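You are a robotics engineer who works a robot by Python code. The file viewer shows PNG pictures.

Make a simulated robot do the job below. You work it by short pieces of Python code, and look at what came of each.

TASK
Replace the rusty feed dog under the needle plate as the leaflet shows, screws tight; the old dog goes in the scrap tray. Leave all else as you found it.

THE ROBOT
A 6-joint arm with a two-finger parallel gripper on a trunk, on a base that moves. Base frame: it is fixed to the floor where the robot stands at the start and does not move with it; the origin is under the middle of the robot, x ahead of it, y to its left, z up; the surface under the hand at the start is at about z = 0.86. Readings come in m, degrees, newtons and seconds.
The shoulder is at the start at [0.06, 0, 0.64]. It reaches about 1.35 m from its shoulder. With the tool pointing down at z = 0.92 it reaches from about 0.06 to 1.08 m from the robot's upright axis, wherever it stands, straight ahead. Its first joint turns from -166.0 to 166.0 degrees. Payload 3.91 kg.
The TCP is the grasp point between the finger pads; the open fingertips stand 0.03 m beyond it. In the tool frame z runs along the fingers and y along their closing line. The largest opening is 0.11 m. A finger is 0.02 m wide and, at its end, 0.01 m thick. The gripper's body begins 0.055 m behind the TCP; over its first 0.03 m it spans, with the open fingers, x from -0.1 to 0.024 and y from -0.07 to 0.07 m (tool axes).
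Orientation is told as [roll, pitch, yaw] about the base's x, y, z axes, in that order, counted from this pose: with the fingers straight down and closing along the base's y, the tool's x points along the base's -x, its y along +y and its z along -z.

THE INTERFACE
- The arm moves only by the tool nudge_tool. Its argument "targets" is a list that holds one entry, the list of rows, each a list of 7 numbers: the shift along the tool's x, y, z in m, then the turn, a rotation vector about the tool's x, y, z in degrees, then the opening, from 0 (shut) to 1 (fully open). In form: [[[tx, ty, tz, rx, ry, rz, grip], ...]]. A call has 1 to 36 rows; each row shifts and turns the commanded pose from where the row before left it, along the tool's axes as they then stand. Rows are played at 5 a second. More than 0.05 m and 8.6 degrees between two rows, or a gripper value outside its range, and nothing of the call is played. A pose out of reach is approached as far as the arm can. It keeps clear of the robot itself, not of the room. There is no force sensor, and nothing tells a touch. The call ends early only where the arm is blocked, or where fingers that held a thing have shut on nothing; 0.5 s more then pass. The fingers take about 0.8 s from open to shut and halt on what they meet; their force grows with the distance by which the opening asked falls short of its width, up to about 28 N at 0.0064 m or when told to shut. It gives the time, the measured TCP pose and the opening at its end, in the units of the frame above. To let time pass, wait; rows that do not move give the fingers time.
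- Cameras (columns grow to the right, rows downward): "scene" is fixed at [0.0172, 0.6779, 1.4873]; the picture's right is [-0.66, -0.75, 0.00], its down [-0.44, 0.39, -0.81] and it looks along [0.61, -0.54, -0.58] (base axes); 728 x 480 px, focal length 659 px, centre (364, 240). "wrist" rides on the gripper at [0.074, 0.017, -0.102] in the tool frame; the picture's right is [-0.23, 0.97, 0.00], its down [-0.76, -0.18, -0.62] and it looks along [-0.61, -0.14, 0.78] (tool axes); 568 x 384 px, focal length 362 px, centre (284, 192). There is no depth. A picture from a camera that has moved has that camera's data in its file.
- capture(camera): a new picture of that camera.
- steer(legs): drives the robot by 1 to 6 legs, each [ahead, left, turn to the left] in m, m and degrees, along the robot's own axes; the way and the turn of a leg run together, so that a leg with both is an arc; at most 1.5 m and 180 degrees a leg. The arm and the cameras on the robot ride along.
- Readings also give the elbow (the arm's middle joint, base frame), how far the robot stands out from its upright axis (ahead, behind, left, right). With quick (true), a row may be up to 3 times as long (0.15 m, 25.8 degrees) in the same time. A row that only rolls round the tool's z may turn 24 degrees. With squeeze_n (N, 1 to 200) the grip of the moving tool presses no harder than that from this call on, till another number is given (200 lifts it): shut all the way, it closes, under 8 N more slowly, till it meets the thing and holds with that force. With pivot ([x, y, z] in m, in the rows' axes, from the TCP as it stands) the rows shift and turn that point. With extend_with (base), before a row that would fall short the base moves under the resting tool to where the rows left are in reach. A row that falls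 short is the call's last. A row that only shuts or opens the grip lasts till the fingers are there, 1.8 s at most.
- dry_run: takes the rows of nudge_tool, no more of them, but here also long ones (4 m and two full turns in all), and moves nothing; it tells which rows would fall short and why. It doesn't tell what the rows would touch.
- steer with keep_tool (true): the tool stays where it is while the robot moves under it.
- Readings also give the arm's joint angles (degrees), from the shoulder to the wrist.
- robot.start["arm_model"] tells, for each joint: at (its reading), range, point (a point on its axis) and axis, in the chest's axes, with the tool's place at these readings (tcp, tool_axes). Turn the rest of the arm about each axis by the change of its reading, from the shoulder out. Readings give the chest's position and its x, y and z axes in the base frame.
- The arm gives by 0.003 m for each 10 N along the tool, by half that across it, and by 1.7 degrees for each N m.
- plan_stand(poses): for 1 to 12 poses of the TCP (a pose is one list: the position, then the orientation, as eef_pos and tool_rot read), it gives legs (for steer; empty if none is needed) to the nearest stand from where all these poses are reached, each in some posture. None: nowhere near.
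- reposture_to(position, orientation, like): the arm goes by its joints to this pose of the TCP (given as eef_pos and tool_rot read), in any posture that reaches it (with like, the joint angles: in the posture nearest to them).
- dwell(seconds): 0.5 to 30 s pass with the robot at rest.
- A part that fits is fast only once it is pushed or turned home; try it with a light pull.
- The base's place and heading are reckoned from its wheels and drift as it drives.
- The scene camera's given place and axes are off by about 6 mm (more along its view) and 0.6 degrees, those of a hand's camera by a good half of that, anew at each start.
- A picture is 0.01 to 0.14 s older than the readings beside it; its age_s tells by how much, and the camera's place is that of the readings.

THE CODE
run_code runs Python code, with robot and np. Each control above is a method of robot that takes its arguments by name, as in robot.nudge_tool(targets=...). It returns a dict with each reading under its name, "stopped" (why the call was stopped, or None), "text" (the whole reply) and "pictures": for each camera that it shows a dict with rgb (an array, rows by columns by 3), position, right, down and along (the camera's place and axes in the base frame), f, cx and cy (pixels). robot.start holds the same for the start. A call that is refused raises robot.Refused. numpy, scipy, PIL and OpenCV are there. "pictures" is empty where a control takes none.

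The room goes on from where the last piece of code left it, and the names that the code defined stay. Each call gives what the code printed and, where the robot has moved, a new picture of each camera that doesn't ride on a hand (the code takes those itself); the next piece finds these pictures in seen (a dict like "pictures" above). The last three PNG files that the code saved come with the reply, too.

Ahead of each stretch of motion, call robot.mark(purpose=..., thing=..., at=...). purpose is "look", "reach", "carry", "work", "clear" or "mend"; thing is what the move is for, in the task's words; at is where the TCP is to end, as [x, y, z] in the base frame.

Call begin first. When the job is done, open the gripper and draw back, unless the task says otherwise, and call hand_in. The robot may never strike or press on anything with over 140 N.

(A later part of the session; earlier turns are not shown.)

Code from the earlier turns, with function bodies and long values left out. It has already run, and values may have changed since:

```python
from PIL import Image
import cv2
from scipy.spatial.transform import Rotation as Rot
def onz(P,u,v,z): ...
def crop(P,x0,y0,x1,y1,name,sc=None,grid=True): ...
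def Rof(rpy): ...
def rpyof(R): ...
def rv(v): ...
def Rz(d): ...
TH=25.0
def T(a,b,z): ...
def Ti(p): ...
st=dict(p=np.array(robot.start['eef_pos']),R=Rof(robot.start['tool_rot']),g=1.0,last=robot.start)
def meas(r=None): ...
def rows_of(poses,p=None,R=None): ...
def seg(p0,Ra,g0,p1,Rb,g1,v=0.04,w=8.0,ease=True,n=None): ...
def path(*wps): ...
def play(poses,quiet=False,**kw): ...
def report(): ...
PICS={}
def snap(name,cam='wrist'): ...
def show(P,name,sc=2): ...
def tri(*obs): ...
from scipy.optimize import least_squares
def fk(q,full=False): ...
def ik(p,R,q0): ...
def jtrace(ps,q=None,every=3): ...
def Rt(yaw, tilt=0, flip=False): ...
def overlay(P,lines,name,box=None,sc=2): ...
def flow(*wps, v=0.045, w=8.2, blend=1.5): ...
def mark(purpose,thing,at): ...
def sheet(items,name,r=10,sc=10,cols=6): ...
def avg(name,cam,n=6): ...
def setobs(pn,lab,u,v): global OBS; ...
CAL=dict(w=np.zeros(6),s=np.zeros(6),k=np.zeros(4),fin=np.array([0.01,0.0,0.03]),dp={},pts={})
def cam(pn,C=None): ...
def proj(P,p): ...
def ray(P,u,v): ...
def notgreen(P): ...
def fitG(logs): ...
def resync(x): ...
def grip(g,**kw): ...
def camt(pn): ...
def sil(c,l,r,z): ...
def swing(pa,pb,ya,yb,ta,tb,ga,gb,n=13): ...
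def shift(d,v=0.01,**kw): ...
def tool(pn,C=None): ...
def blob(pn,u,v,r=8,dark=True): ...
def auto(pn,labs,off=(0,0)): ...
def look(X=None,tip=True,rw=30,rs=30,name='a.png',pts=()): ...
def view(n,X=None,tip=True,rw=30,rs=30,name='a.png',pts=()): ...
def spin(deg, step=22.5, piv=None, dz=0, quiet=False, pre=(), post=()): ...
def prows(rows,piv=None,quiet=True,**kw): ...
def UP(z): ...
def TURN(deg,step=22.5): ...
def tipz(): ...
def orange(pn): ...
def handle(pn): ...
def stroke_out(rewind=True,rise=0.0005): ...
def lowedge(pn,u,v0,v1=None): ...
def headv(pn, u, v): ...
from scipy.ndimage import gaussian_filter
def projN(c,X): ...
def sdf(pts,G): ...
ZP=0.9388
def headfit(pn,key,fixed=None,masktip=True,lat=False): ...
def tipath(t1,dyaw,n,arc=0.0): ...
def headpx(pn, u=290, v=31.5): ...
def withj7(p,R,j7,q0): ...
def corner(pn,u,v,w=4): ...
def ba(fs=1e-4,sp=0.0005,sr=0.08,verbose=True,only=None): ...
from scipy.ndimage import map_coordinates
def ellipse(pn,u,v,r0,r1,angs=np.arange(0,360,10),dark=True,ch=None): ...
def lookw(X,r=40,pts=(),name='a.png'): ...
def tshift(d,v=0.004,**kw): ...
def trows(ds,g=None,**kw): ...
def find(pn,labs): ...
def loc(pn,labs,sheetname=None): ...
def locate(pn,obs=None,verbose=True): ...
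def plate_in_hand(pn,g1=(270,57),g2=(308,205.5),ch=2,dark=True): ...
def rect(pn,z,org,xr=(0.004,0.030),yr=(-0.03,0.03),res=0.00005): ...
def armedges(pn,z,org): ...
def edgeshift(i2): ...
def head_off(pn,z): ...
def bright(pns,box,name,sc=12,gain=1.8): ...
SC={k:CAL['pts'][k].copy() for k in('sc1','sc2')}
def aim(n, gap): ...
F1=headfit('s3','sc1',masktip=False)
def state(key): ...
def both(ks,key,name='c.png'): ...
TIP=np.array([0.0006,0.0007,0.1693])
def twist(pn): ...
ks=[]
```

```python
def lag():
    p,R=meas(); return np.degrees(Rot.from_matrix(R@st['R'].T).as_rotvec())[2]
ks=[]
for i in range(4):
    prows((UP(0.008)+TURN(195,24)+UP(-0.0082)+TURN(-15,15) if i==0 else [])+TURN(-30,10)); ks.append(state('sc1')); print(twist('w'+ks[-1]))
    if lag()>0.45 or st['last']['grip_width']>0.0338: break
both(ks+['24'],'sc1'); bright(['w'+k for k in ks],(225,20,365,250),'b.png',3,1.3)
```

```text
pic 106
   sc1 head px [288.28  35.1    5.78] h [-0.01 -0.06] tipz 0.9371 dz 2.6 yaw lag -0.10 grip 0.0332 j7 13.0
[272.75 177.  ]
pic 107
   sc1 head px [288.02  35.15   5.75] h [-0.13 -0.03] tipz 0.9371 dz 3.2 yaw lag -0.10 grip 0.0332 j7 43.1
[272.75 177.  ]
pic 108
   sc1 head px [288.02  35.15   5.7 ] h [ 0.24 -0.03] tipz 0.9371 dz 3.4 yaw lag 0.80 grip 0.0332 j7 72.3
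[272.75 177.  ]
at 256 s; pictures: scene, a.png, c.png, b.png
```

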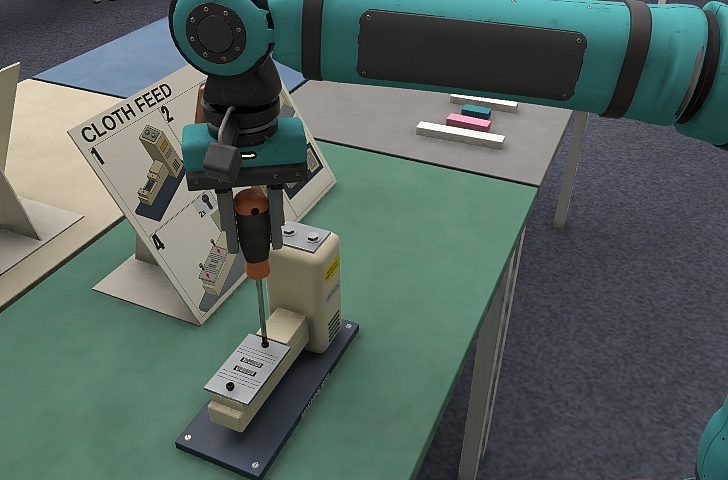

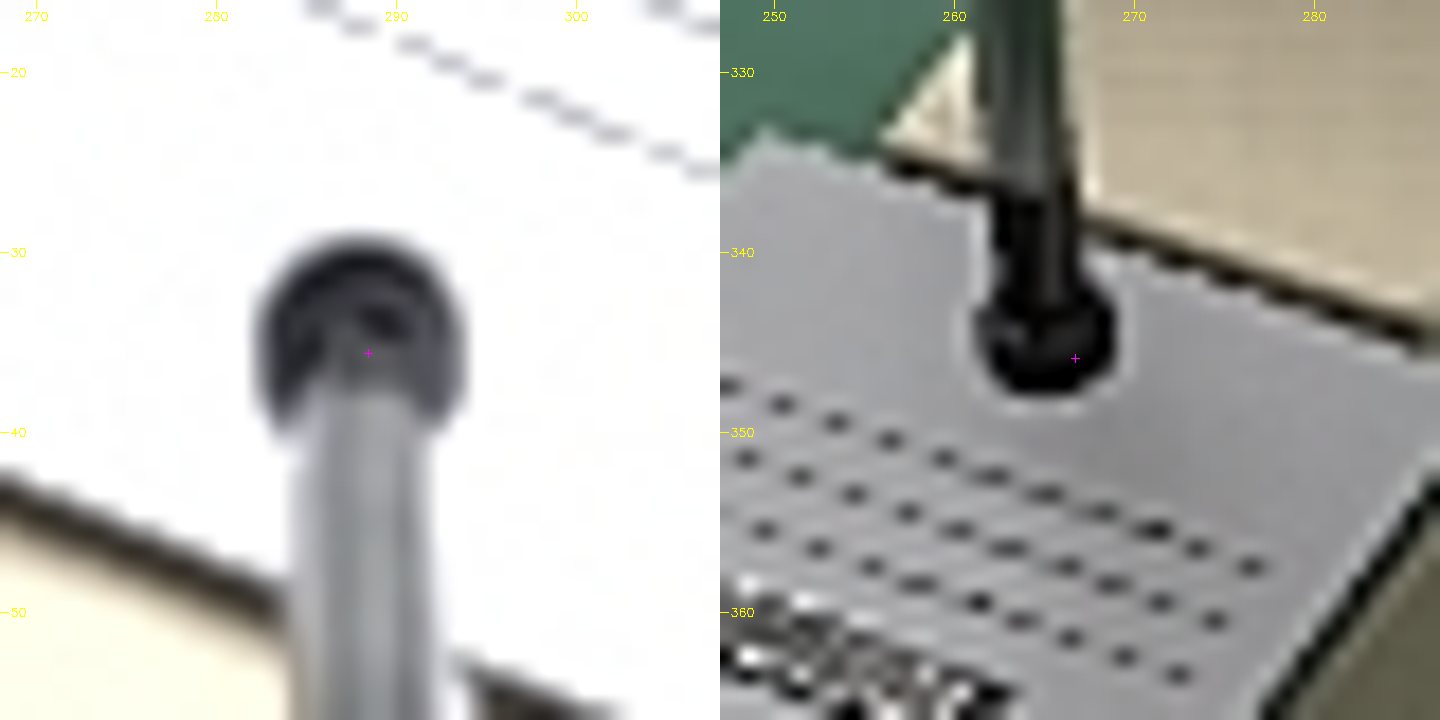

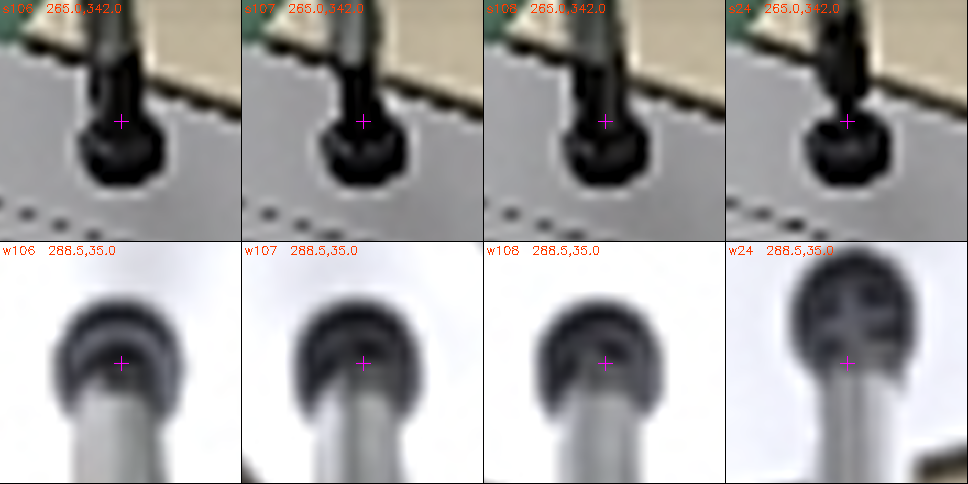

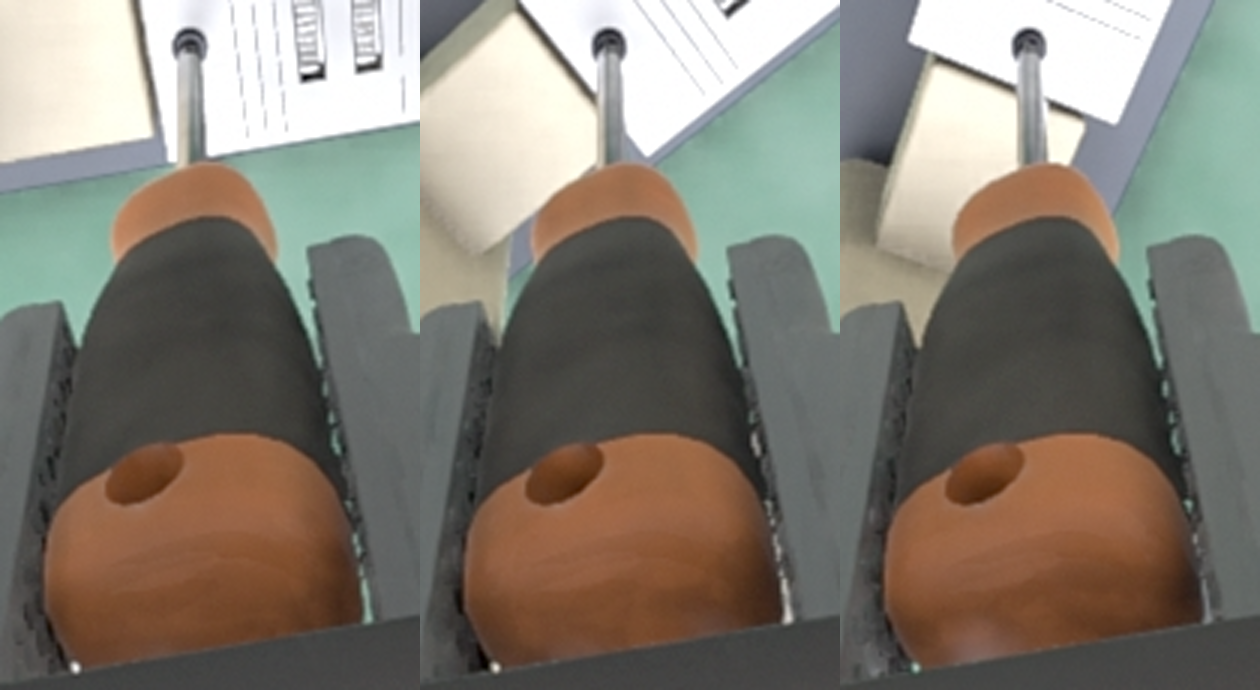

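```python
ks=['108']
for i in range(2):
    prows((UP(-0.0012) if i==0 else [])+TURN(-8,4)); ks.append(state('sc1')); print(twist('w'+ks[-1]))
    if lag()>1.5 or lag()<0.3 or st['last']['grip_width']>0.0338: break
both(['107']+ks+['24'],'sc1'); bright(['w'+k for k in ks],(225,20,365,250),'b.png',3,1.3)
```

```text
pic 109
   sc1 head px [287.97  35.14   5.81] h [ 0.26 -0.01] tipz 0.9359 dz 5.0 yaw lag 0.70 grip 0.0332 j7 80.3
[272.75 177.  ]
pic 110
   sc1 head px [288.04  35.12   5.8 ] h [0.27 0.  ] tipz 0.9359 dz 5.0 yaw lag 0.90 grip 0.0332 j7 88.2
[272.75 177.  ]
at 258 s; pictures: scene, a.png, c.png, b.png
```

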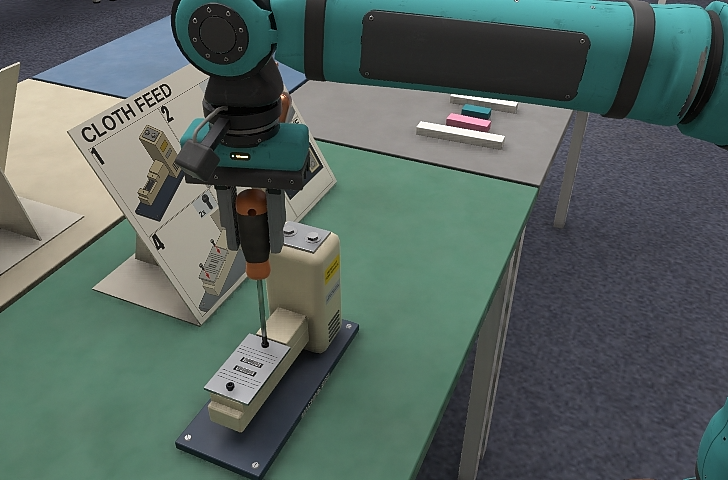

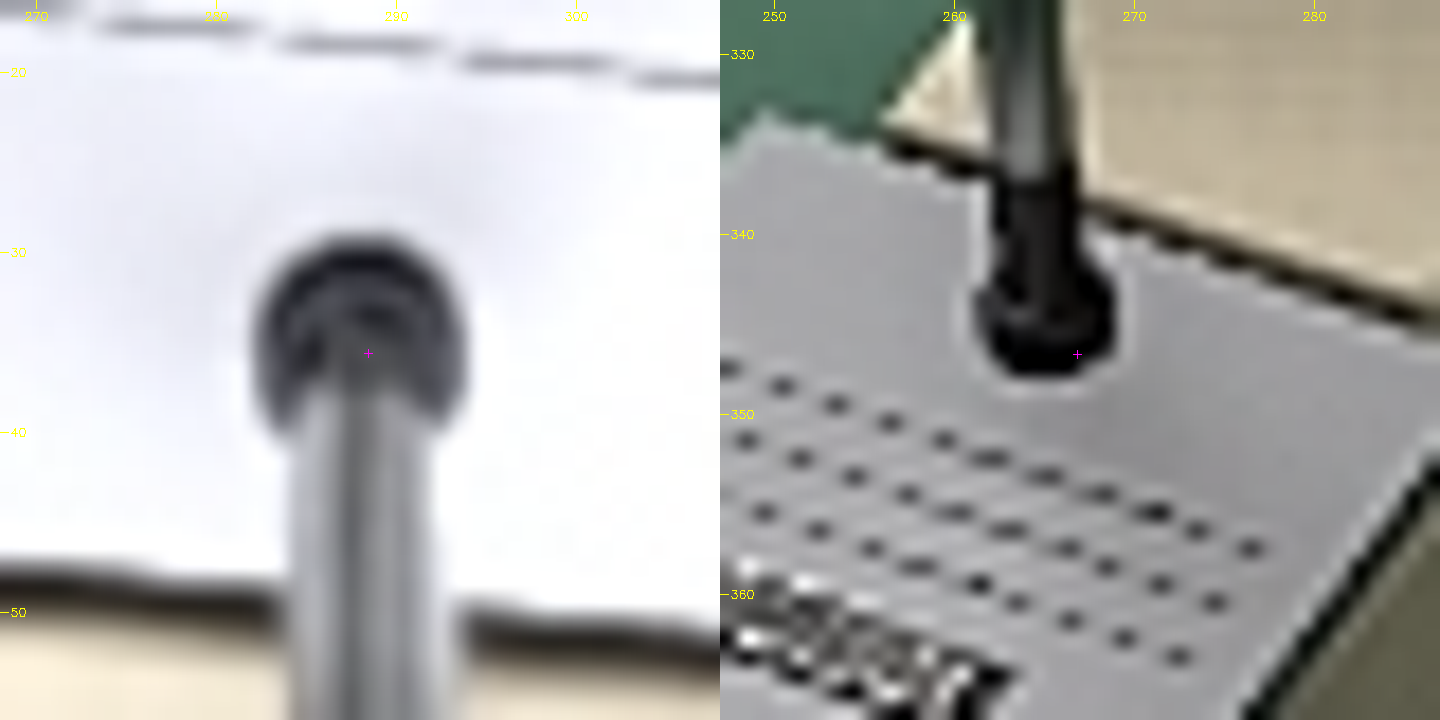

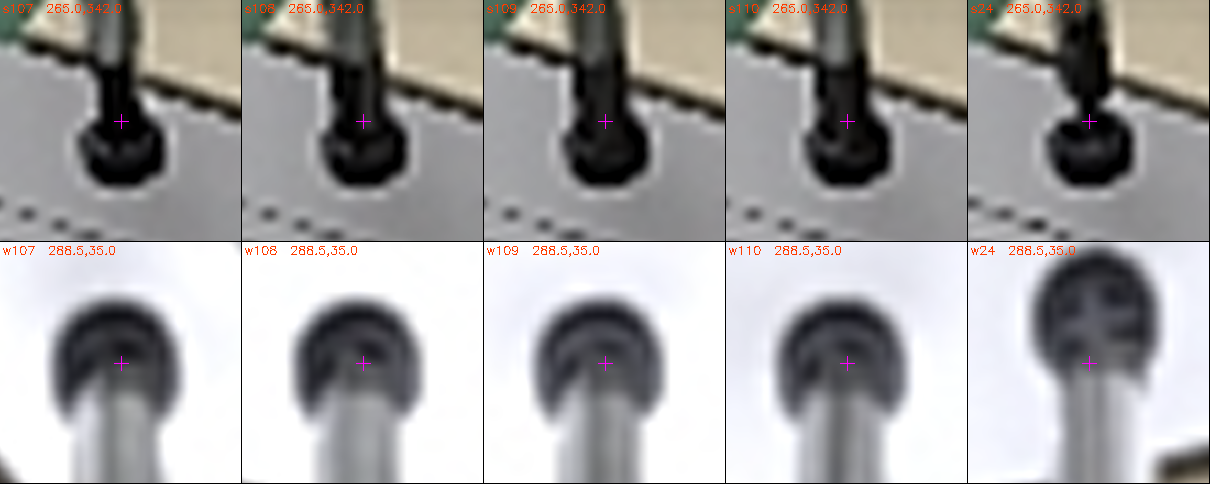

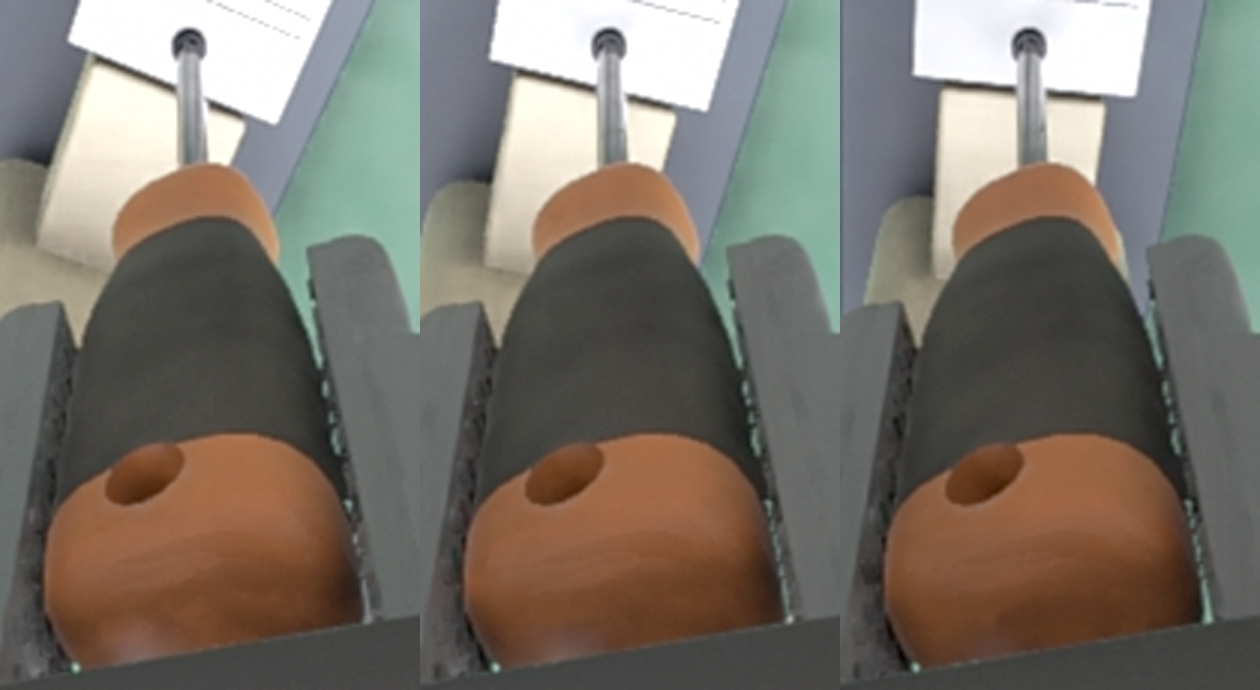

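```python
avg('w110','wrist',10)
def heads(pns,name,cen=(288,35),r=8,sc=20):
    ims=[]
    for pn in pns:
        g=PICS[pn]['rgb'].astype(np.float32).mean(2); u,v=cen if cen is not None else headpx(pn,288.5,32)[:2]
        M=np.array([[sc,0,-(u-0.5-r)*sc-0.5],[0,sc,-(v-0.5-r)*sc-0.5]],float); t=cv2.warpAffine(g,M,(2*r*sc,2*r*sc),flags=cv2.INTER_LANCZOS4)
        lo=t.min(); t=np.clip((t-lo)/85*255,0,255).astype(np.uint8); t=cv2.cvtColor(t,cv2.COLOR_GRAY2RGB); cv2.drawMarker(t,(r*sc,r*sc),(255,0,255),0,12,1); cv2.putText(t,pn,(2,14),0,0.5,(255,0,0),1); ims.append(t)
    while len(ims)%5: ims.append(np.zeros_like(ims[0]))
    Image.fromarray(np.vstack([np.hstack(ims[i:i+5]) for i in range(0,len(ims),5)])).save(name)
heads(['w97','w98','w99','w101','w103','w104','w107','w108','w109','w110'],'a.png')
```

```text
at 258 s; pictures: a.png
```

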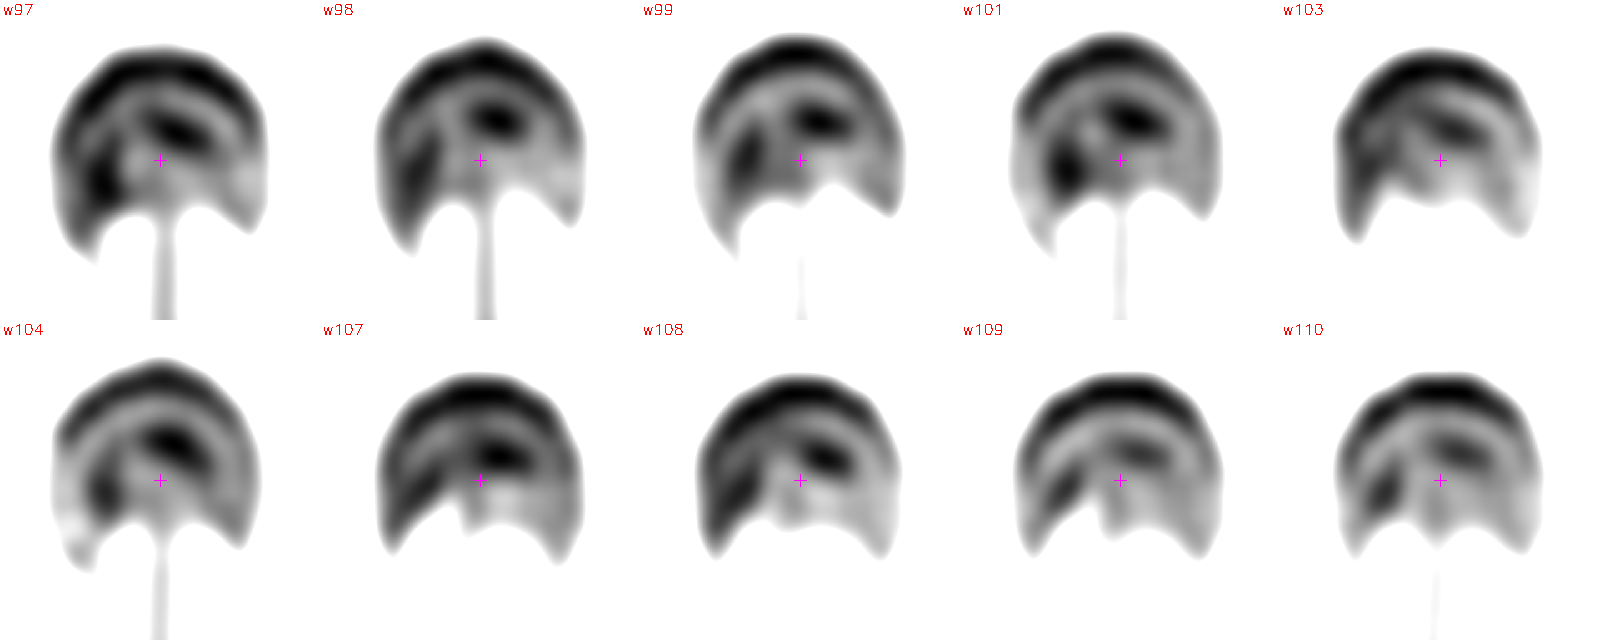

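```python
def edge_yaw(pn,A,B,z,w=0.004):
    CAL['dp'][pn[1:]]=np.r_[T(0.0005,0,0.9407-(PICS[pn]['cp']+PICS[pn]['cR']@TIP)[2]),0,0,0]
    c=cam(pn); g=np.log(PICS[pn]['rgb'].astype(float)[...,1]+10); A=np.array(A);B=np.array(B); L=np.linalg.norm(B-A); d=(B-A)/L; nn=np.array([-d[1],d[0]]); o=np.arange(-w,w,0.00005); out=[]
    for s in np.arange(0,L,0.001):
        P=np.c_[A+d*s+o[:,None]*nn,np.full(len(o),z)]@Rz(TH).T; uv=projN(c,P); u,v=uv[len(o)//2]
        if ((P[0]-c['position'])@c['along'])<0.02 or not(10<u<558 and 10<v<275-0.17*u) or (205<u<385 and v>88) or (250<u<330 and v>60) or (272<u<305 and v>20): continue
        pr=np.abs(np.gradient(map_coordinates(g,[uv[:,1]-.5,uv[:,0]-.5],order=3))); i=pr.argmax(); out.append((s,o[i]))
    if len(out)<15: return None
    s,y=np.array(out).T; f=least_squares(lambda x:x[0]+x[1]*(s-s.mean())-y,[np.median(y),0],loss='cauchy',f_scale=0.0002,x_scale=[1e-3,1e-2]); return round(float(-np.degrees(f.x[1])),2),len(s)
ab=lambda l:Ti(CAL['pts'][l])[:2]
def yaws(pn): print(pn,'table',edge_yaw(pn,(0.4150,-0.25),(0.4285,0.55),0.86,0.012),'end',edge_yaw(pn,ab('p00'),ab('p10'),ZP,0.0015),'end2',edge_yaw(pn,ab('p01'),ab('p11'),ZP,0.0015),'s0',edge_yaw(pn,ab('p00'),ab('p01'),ZP,0.002),'s1',edge_yaw(pn,ab('p10'),ab('p11'),ZP,0.002),'leaf',edge_yaw(pn,(0.756,-0.33),(0.7632,0.07),0.865,0.008))
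for k in (102,103,104,106,107,108,109,110): yaws('w%d'%k)
show(PICS['w110'],'a.png')
```

```text
w102 table None end None end2 None s0 None s1 (-0.15, 66) leaf (-0.07, 289)
w103 table (0.13, 317) end (-0.12, 29) end2 None s0 (0.12, 17) s1 (-0.3, 38) leaf None
w104 table (-0.01, 265) end (-0.08, 26) end2 None s0 (0.16, 38) s1 (0.33, 15) leaf (0.05, 228)
w106 table None end None end2 (1.07, 31) s0 None s1 (-0.48, 56) leaf (-0.41, 252)
w107 table None end (-0.0, 20) end2 None s0 None s1 (-0.19, 56) leaf (-0.08, 32)
w108 table (0.96, 317) end (0.02, 29) end2 None s0 (0.87, 17) s1 (0.49, 38) leaf None
w109 table (0.87, 346) end (0.01, 31) end2 None s0 (0.81, 20) s1 (0.4, 33) leaf (0.51, 59)
w110 table (1.04, 326) end (0.09, 32) end2 None s0 (1.05, 24) s1 (0.0, 28) leaf (0.82, 150)
at 258 s; pictures: a.png
```

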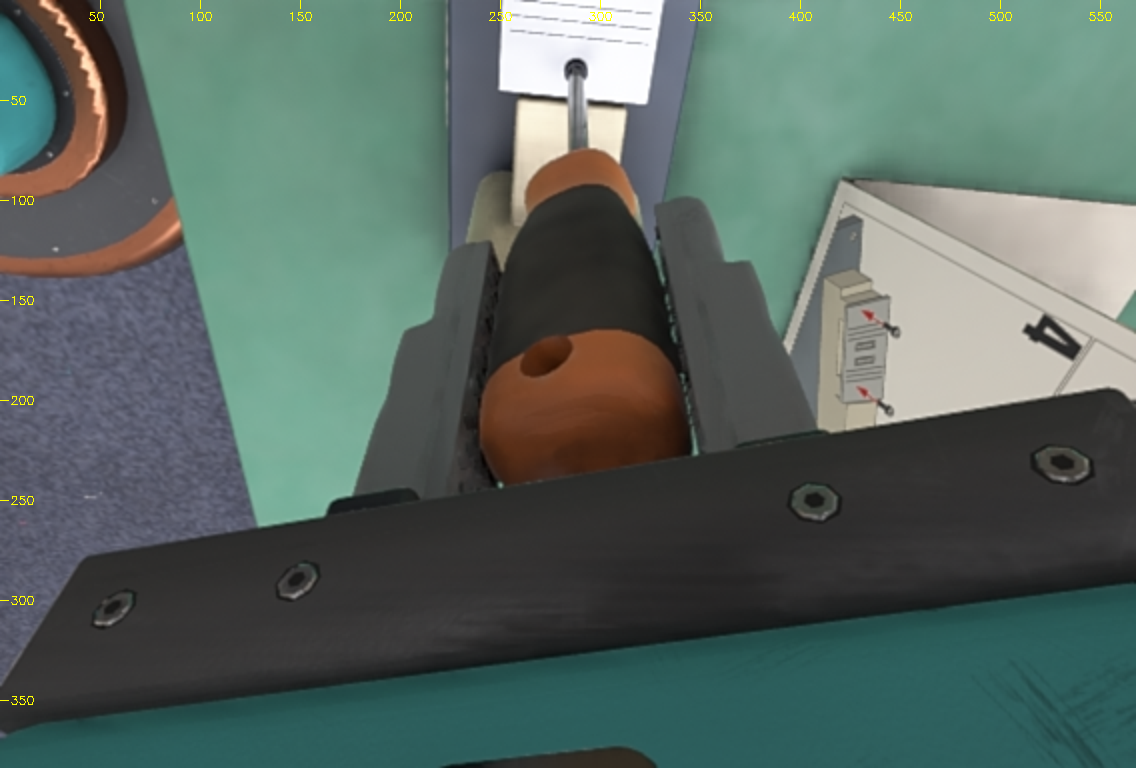

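```python
ks=['108','110']
for i in range(3):
    prows(TURN(-12,6)); ks.append(state('sc1')); avg('w'+ks[-1],'wrist',6); print(twist('w'+ks[-1])); yaws('w'+ks[-1])
    if lag()>1.4 or lag()<0.35 or st['last']['grip_width']>0.0338: break
heads(['w'+k for k in ks],'c.png'); bright(['w'+k for k in ks[1:]],(225,20,365,250),'b.png',3,1.3)
```

```text
pic 111
   sc1 head px [288.05  35.13   5.79] h [ 0.   -0.07] tipz 0.9359 dz 5.0 yaw lag 1.00 grip 0.0332 j7 100.2
[272.75 177.  ]
w111 table (1.03, 312) end (0.24, 31) end2 None s0 (1.12, 30) s1 (0.84, 22) leaf (0.83, 181)
pic 112
   sc1 head px [288.06  35.05   5.79] h [-0.1  -0.03] tipz 0.9359 dz 5.0 yaw lag 1.20 grip 0.0332 j7 111.9
[272.75 177.  ]
w112 table (1.32, 293) end (0.65, 30) end2 None s0 (1.31, 37) s1 (1.11, 17) leaf (1.14, 212)
pic 113
   sc1 head px [288.06  35.06   5.83] h [-0.08 -0.03] tipz 0.9359 dz 3.8 yaw lag 1.30 grip 0.0332 j7 123.7
[272.75 177.  ]
w113 table (1.47, 246) end (0.25, 20) end2 None s0 (1.55, 41) s1 None leaf (-0.44, 234)
at 260 s; pictures: scene, a.png, c.png, b.png
```

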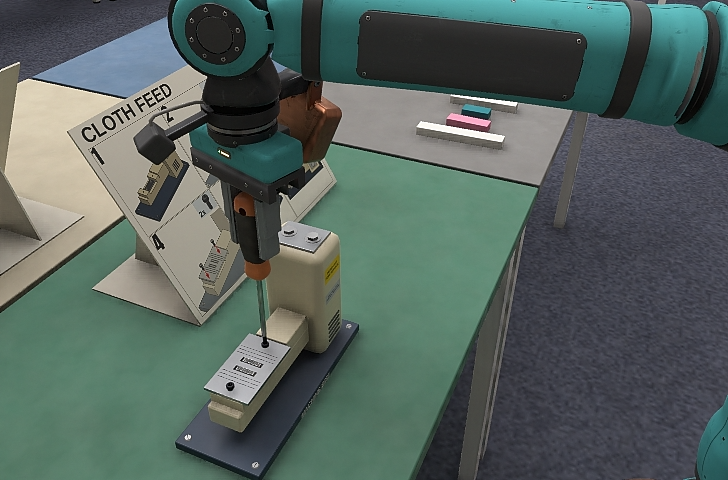

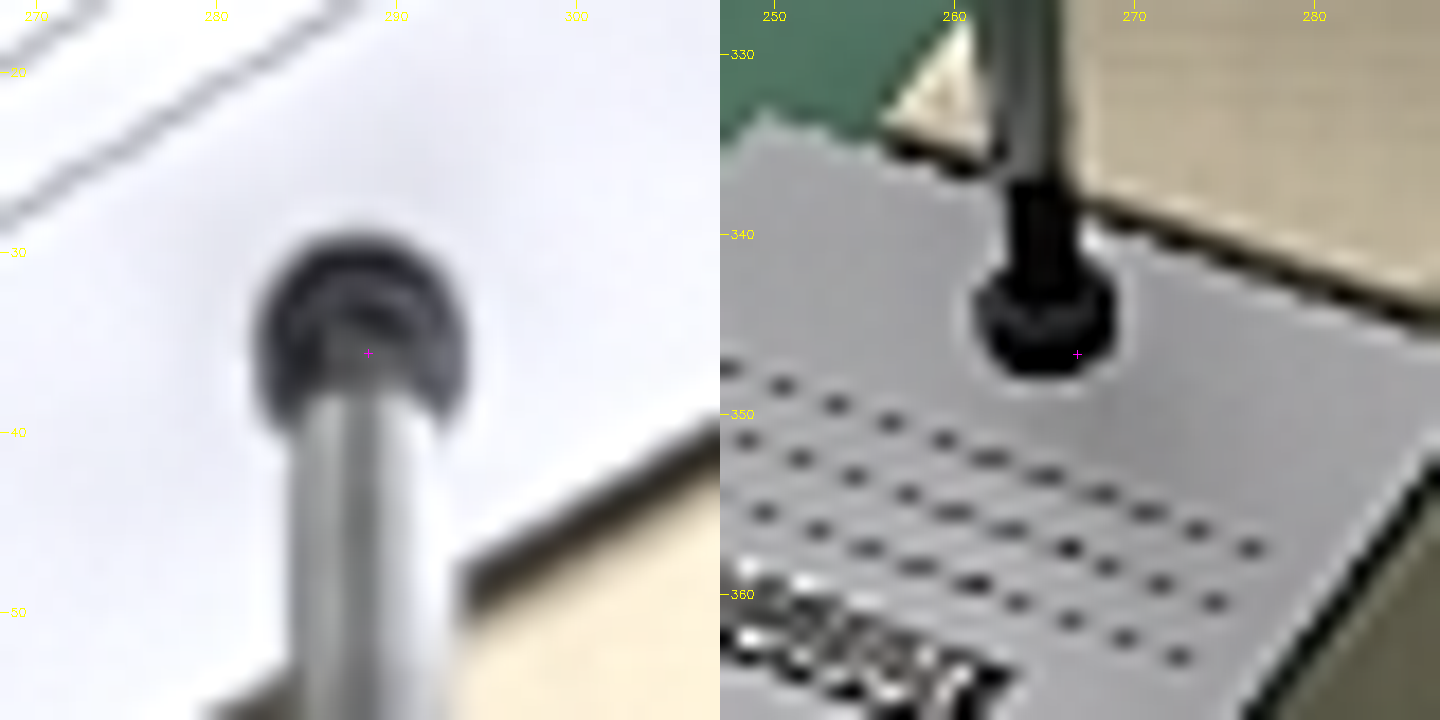

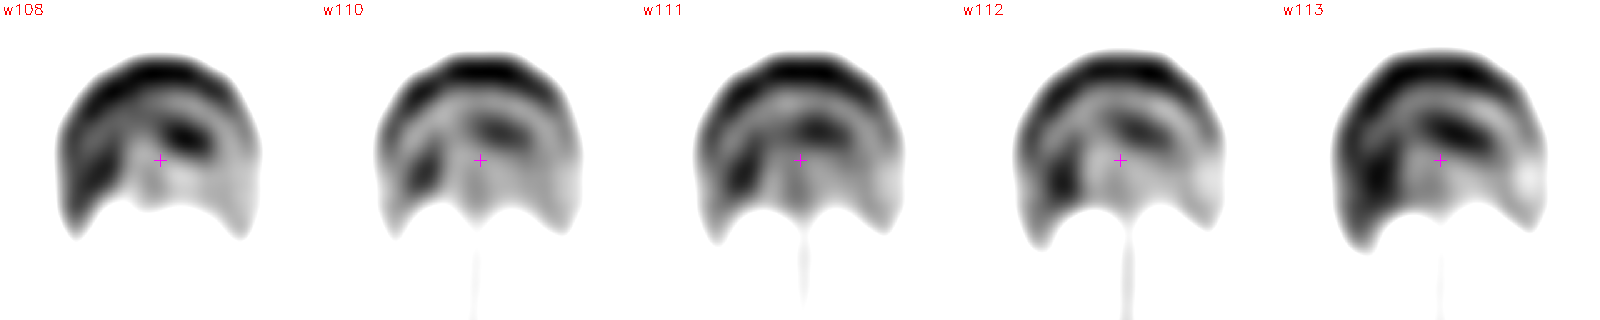

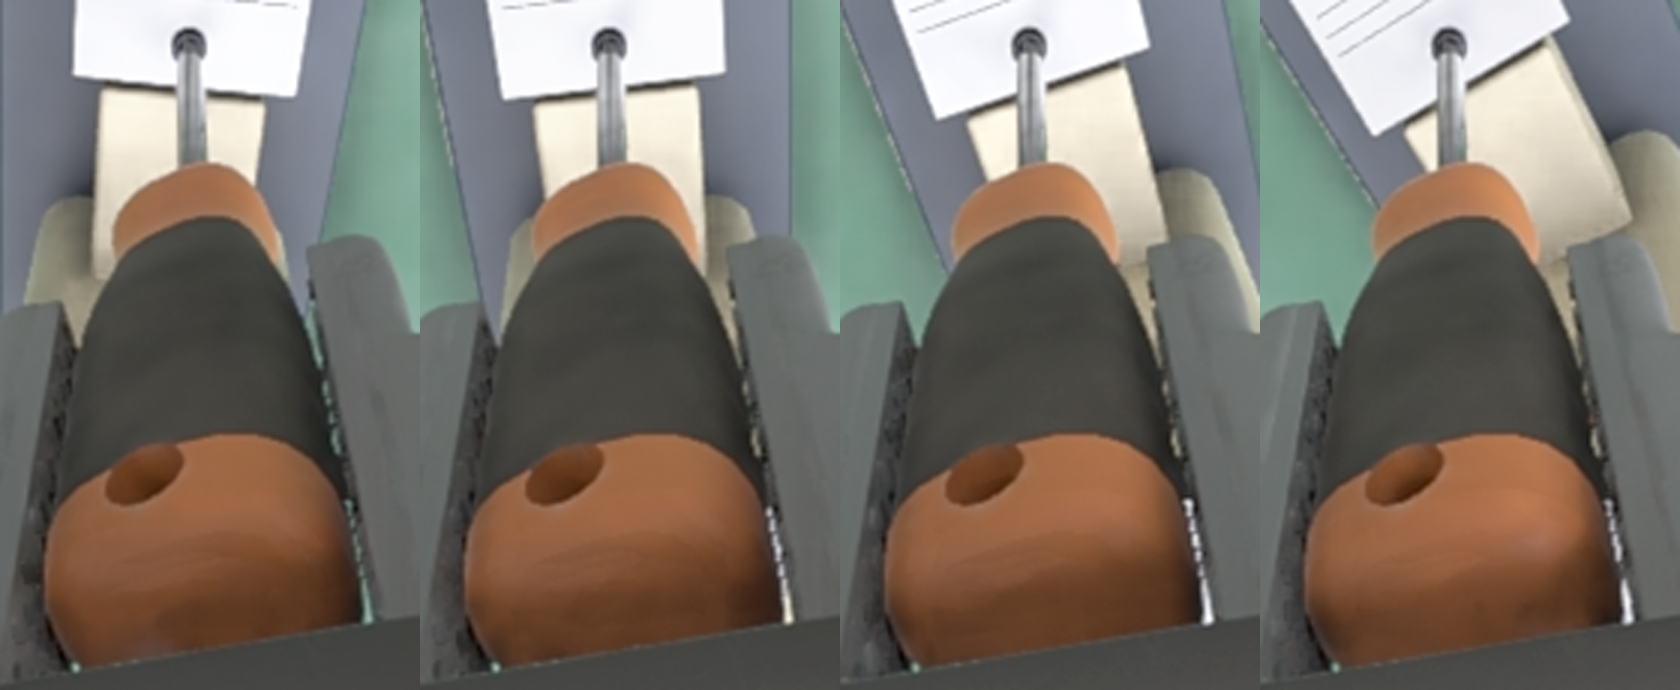

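```python
prows([[0,0,-0.002,0,0,-1.4]]+UP(0.012))
t2=st['p']+st['R']@TIP; OFF=(t2-SC['sc1'])*[1,1,0]; print(Ti(OFF)); yaw=rpyof(st['R'])[2]-TH; print(yaw)
t1=SC['sc2']+OFF; t1[2]=0.9485
ps=tipath(t1,186-yaw,13,0.012); mark('reach','outer screw',ps[-1][0])
play(ps,quick=True)
n=look(rw=20,rs=20); d=aim(n,0.0045); show(PICS['w'+n],'b.png'); print(headfit('s'+n,'sc1',F1,lat=True,masktip=False))
```

```text
[-0.0008 -0.0015  0.    ]
-107.60000000000021
t 264.0 pos [0.4724 0.4543 1.1177] tab [0.6201 0.2121 1.1177] rot [0.1, 0.1, -149.3] grip 0.0332 
  err mm(tab) [ 0.7957  1.5247 -0.1   ] deg [-0.03 -0.14 -0.3 ] j [-47.9, 2.2, 0.0, 82.6, -0.3, 95.0, -162.7]
pic 114
head [287.41  33.39   5.79] shift mm [-0.04 -0.49  4.5 ]
(array([-0.02, -0.02]), np.float64(0.47))
at 264 s; pictures: scene, a.png, b.png
```

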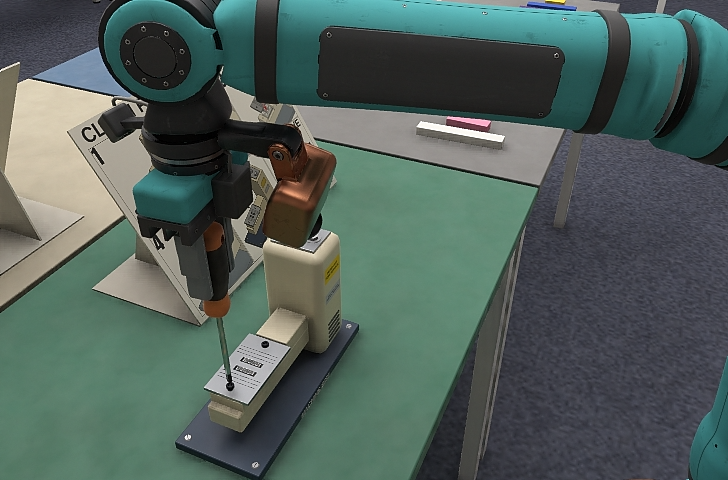

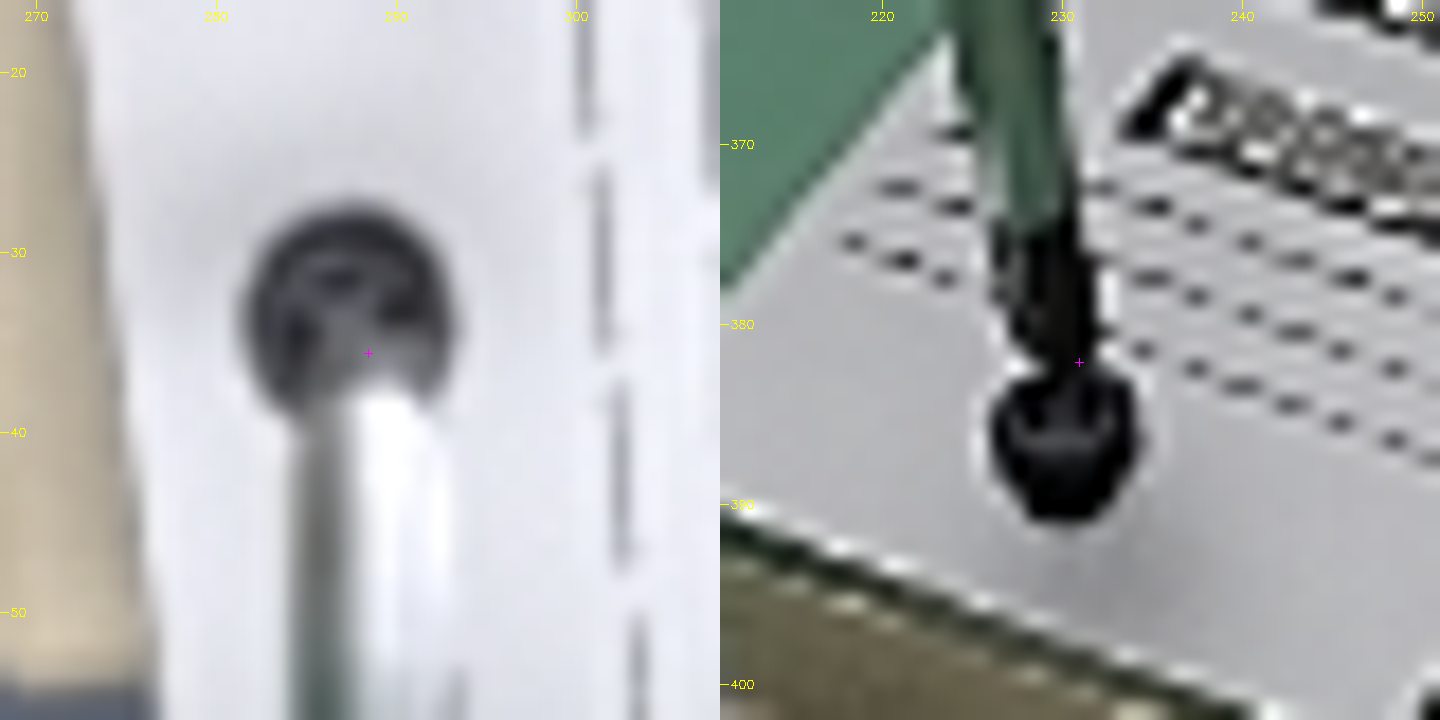

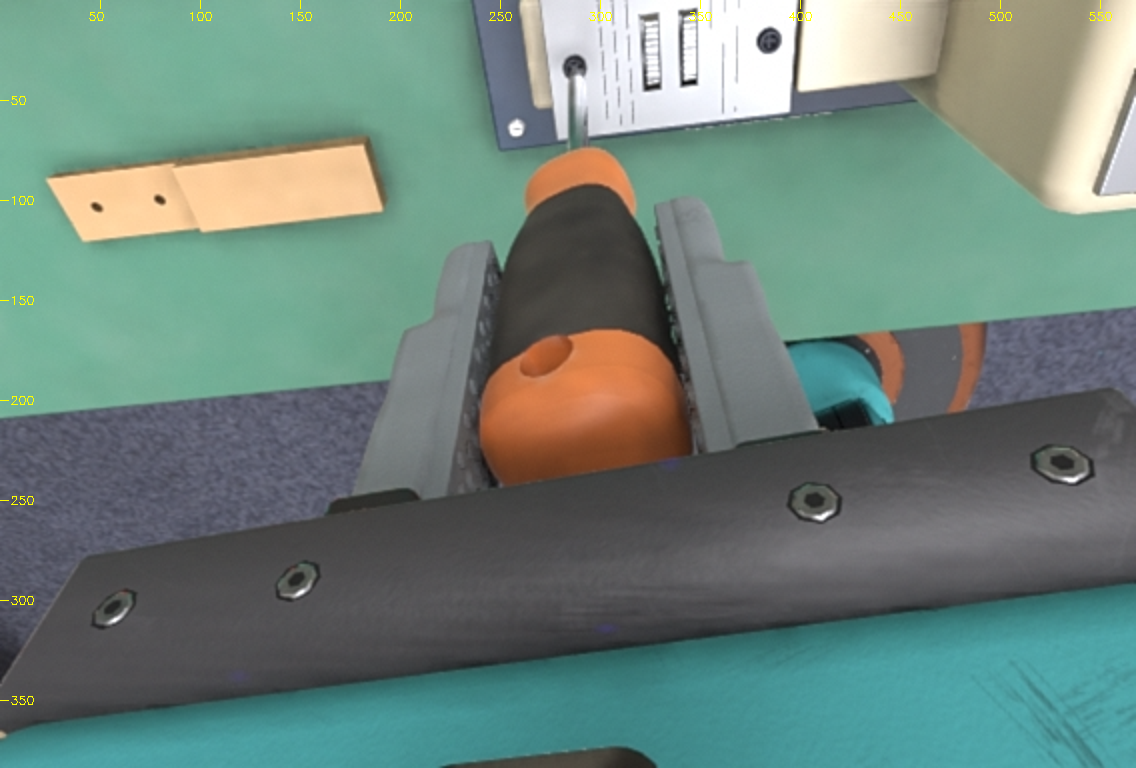

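```python
print(tipz(), lag())
state('sc2')
```

```text
0.9484999999999999 -0.3000871141541725
pic 115
   sc2 head px [287.4   33.44   5.82] h [ 3.54 -0.12] tipz 0.9485 dz -0.1 yaw lag -0.30 grip 0.0332 j7 -162.7
at 264 s; pictures: a.png
```

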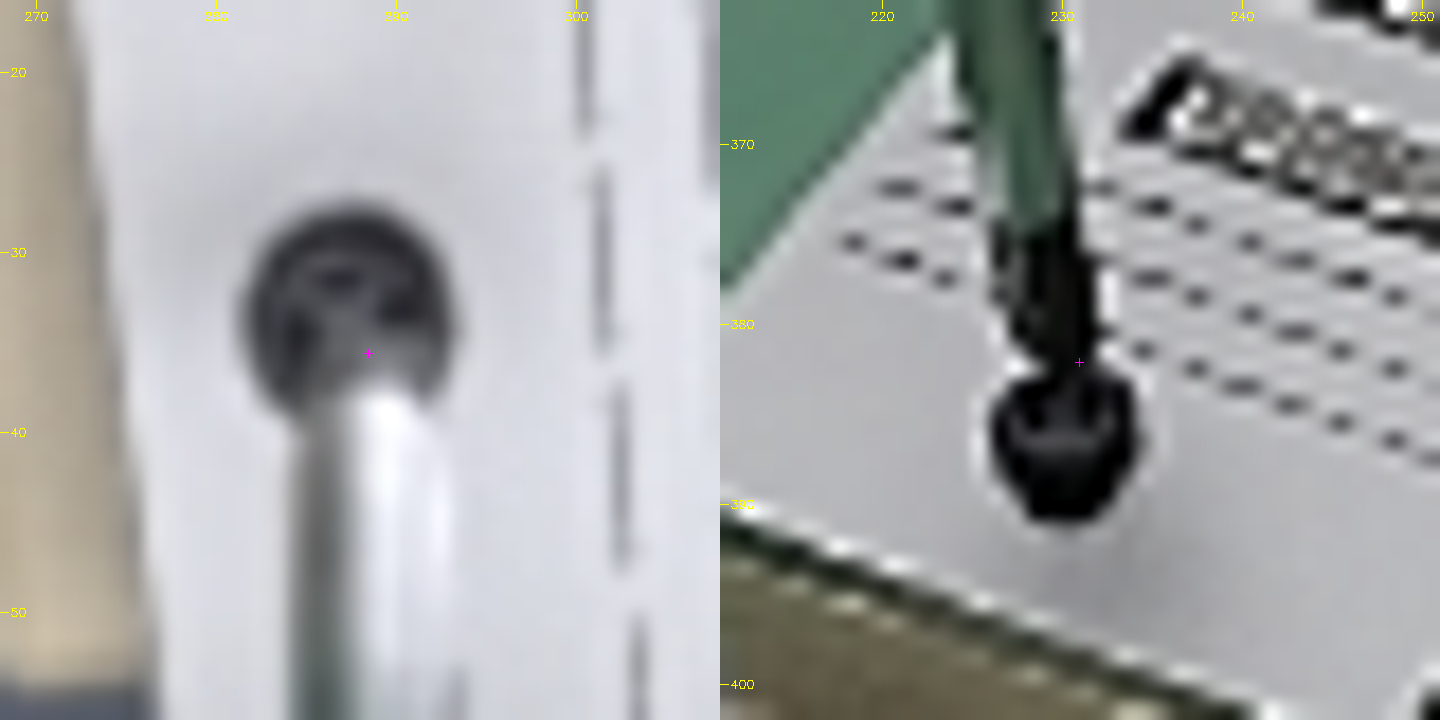

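```python
mark('work','outer screw',st['p']+[0,0,-0.0072])
prows([[0,-0.0004,0.0072,0,0,0]]+TURN(-285,22))
state('sc2')
```

```text
pic 116
   sc2 head px [288.    34.87   5.78] h [ 2.33 -0.08] tipz 0.9413 dz 1.9 yaw lag 0.30 grip 0.0332 j7 121.4
at 267 s; pictures: scene, a.png
```

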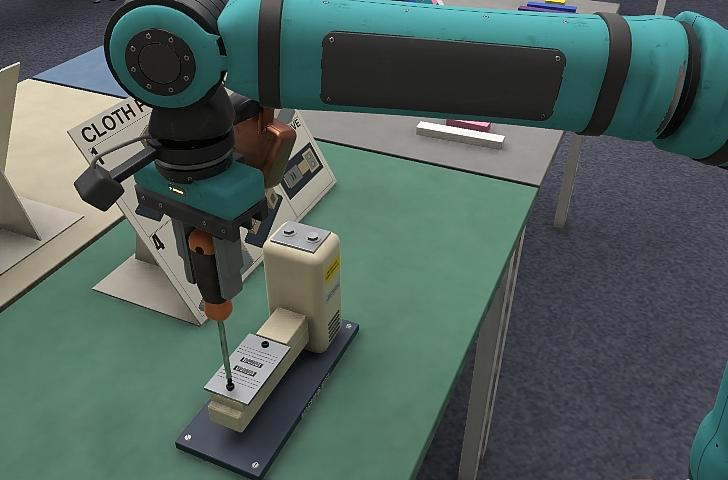

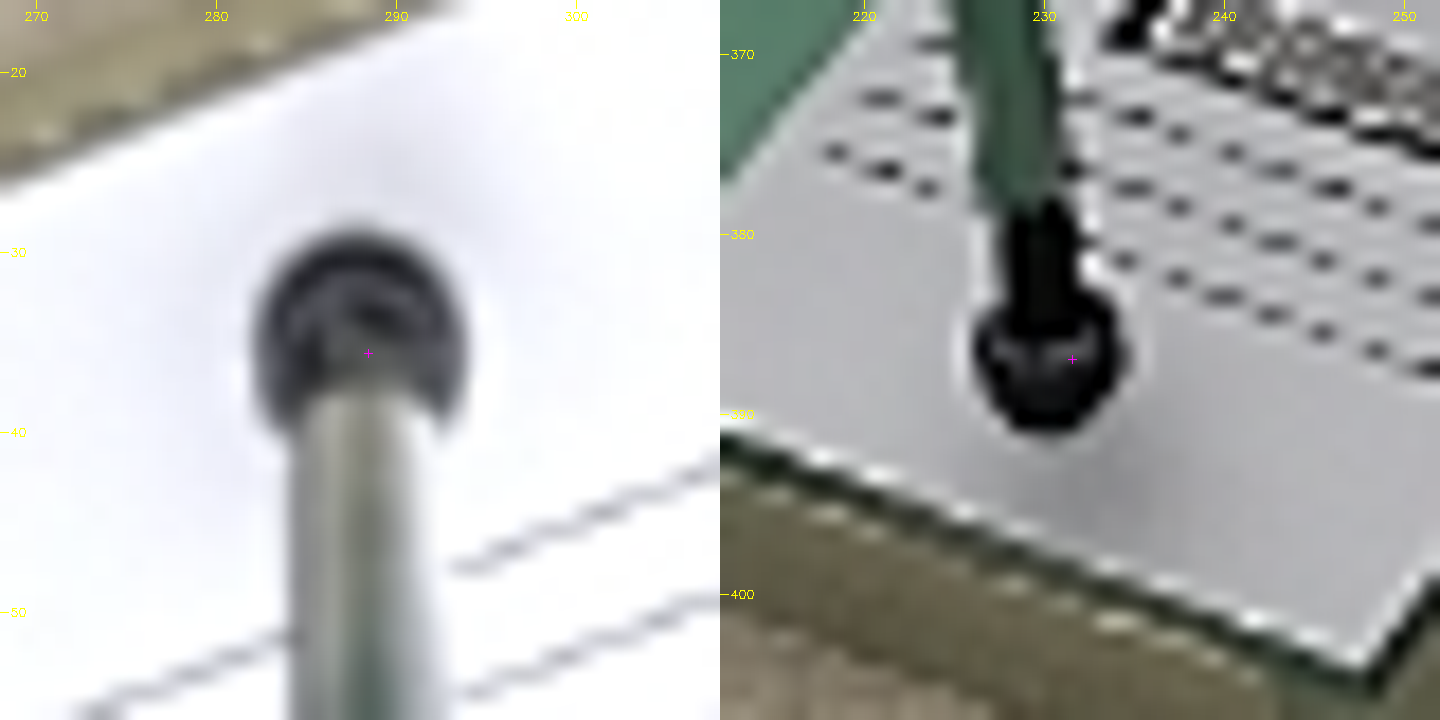

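```python
prows(UP(0.007)+TURN(285,24)+UP(-0.0077)+TURN(-285,22)); state('sc2')
if lag()<0.7:
    prows(UP(0.007)+TURN(285,24)+UP(-0.0079)+TURN(-285,22)); state('sc2')
```

```text
pic 117
   sc2 head px [287.91  35.37   5.81] h [ 2.18 -0.07] tipz 0.9406 dz 2.1 yaw lag 0.10 grip 0.0332 j7 121.6
pic 118
   sc2 head px [287.69  34.6    5.8 ] h [1.73 0.01] tipz 0.9397 dz 1.9 yaw lag -0.10 grip 0.0332 j7 121.7
at 279 s; pictures: scene, a.png
```

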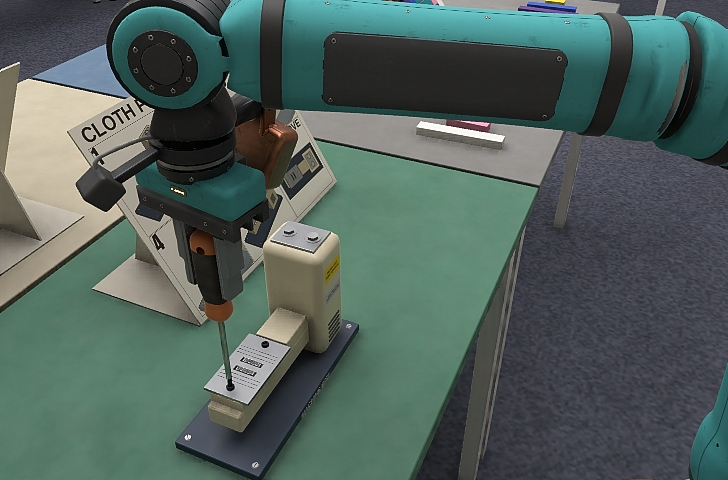

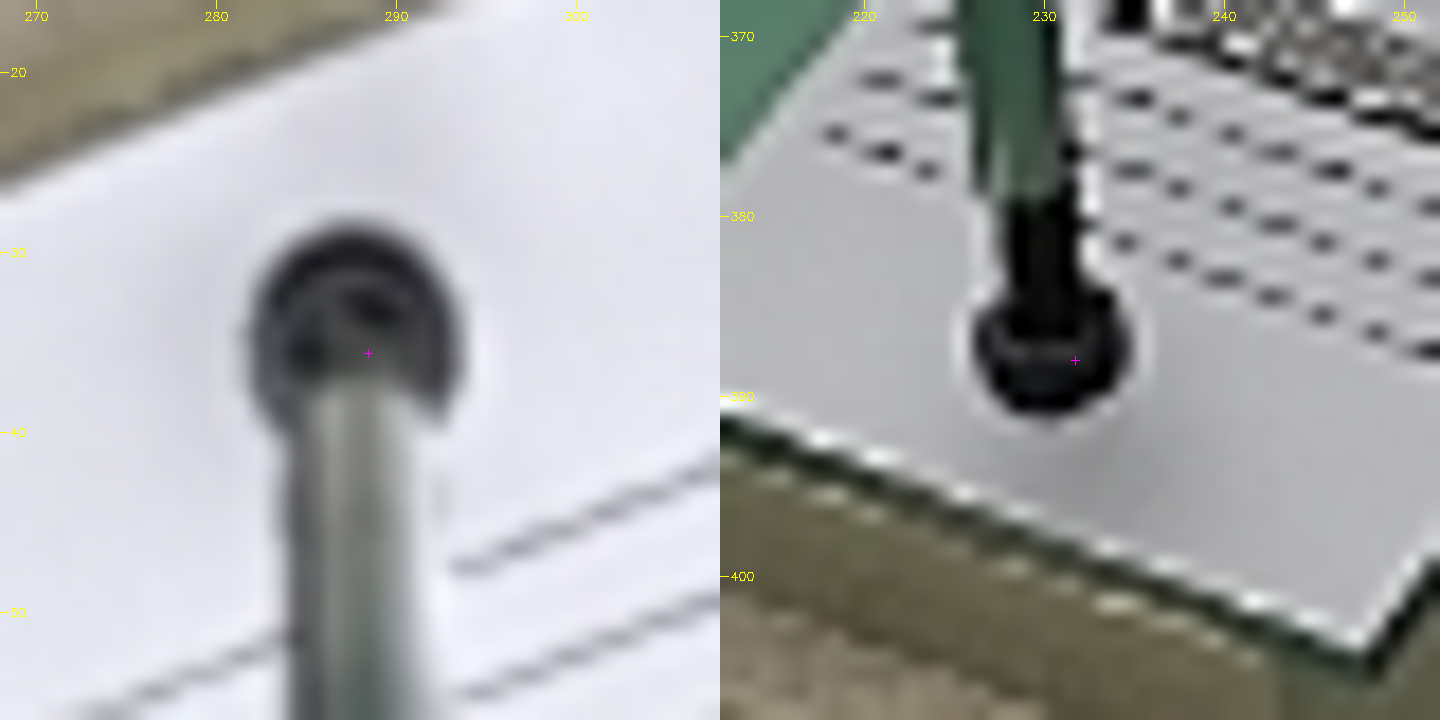

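```python
prows(UP(0.007)+TURN(285,24)+UP(-0.0078)+TURN(-285,22)); state('sc2')
```

```text
pic 119
   sc2 head px [287.79  34.39   5.79] h [ 1.01 -0.03] tipz 0.9389 dz 3.5 yaw lag -0.20 grip 0.0332 j7 121.9
at 285 s; pictures: scene, a.png
```

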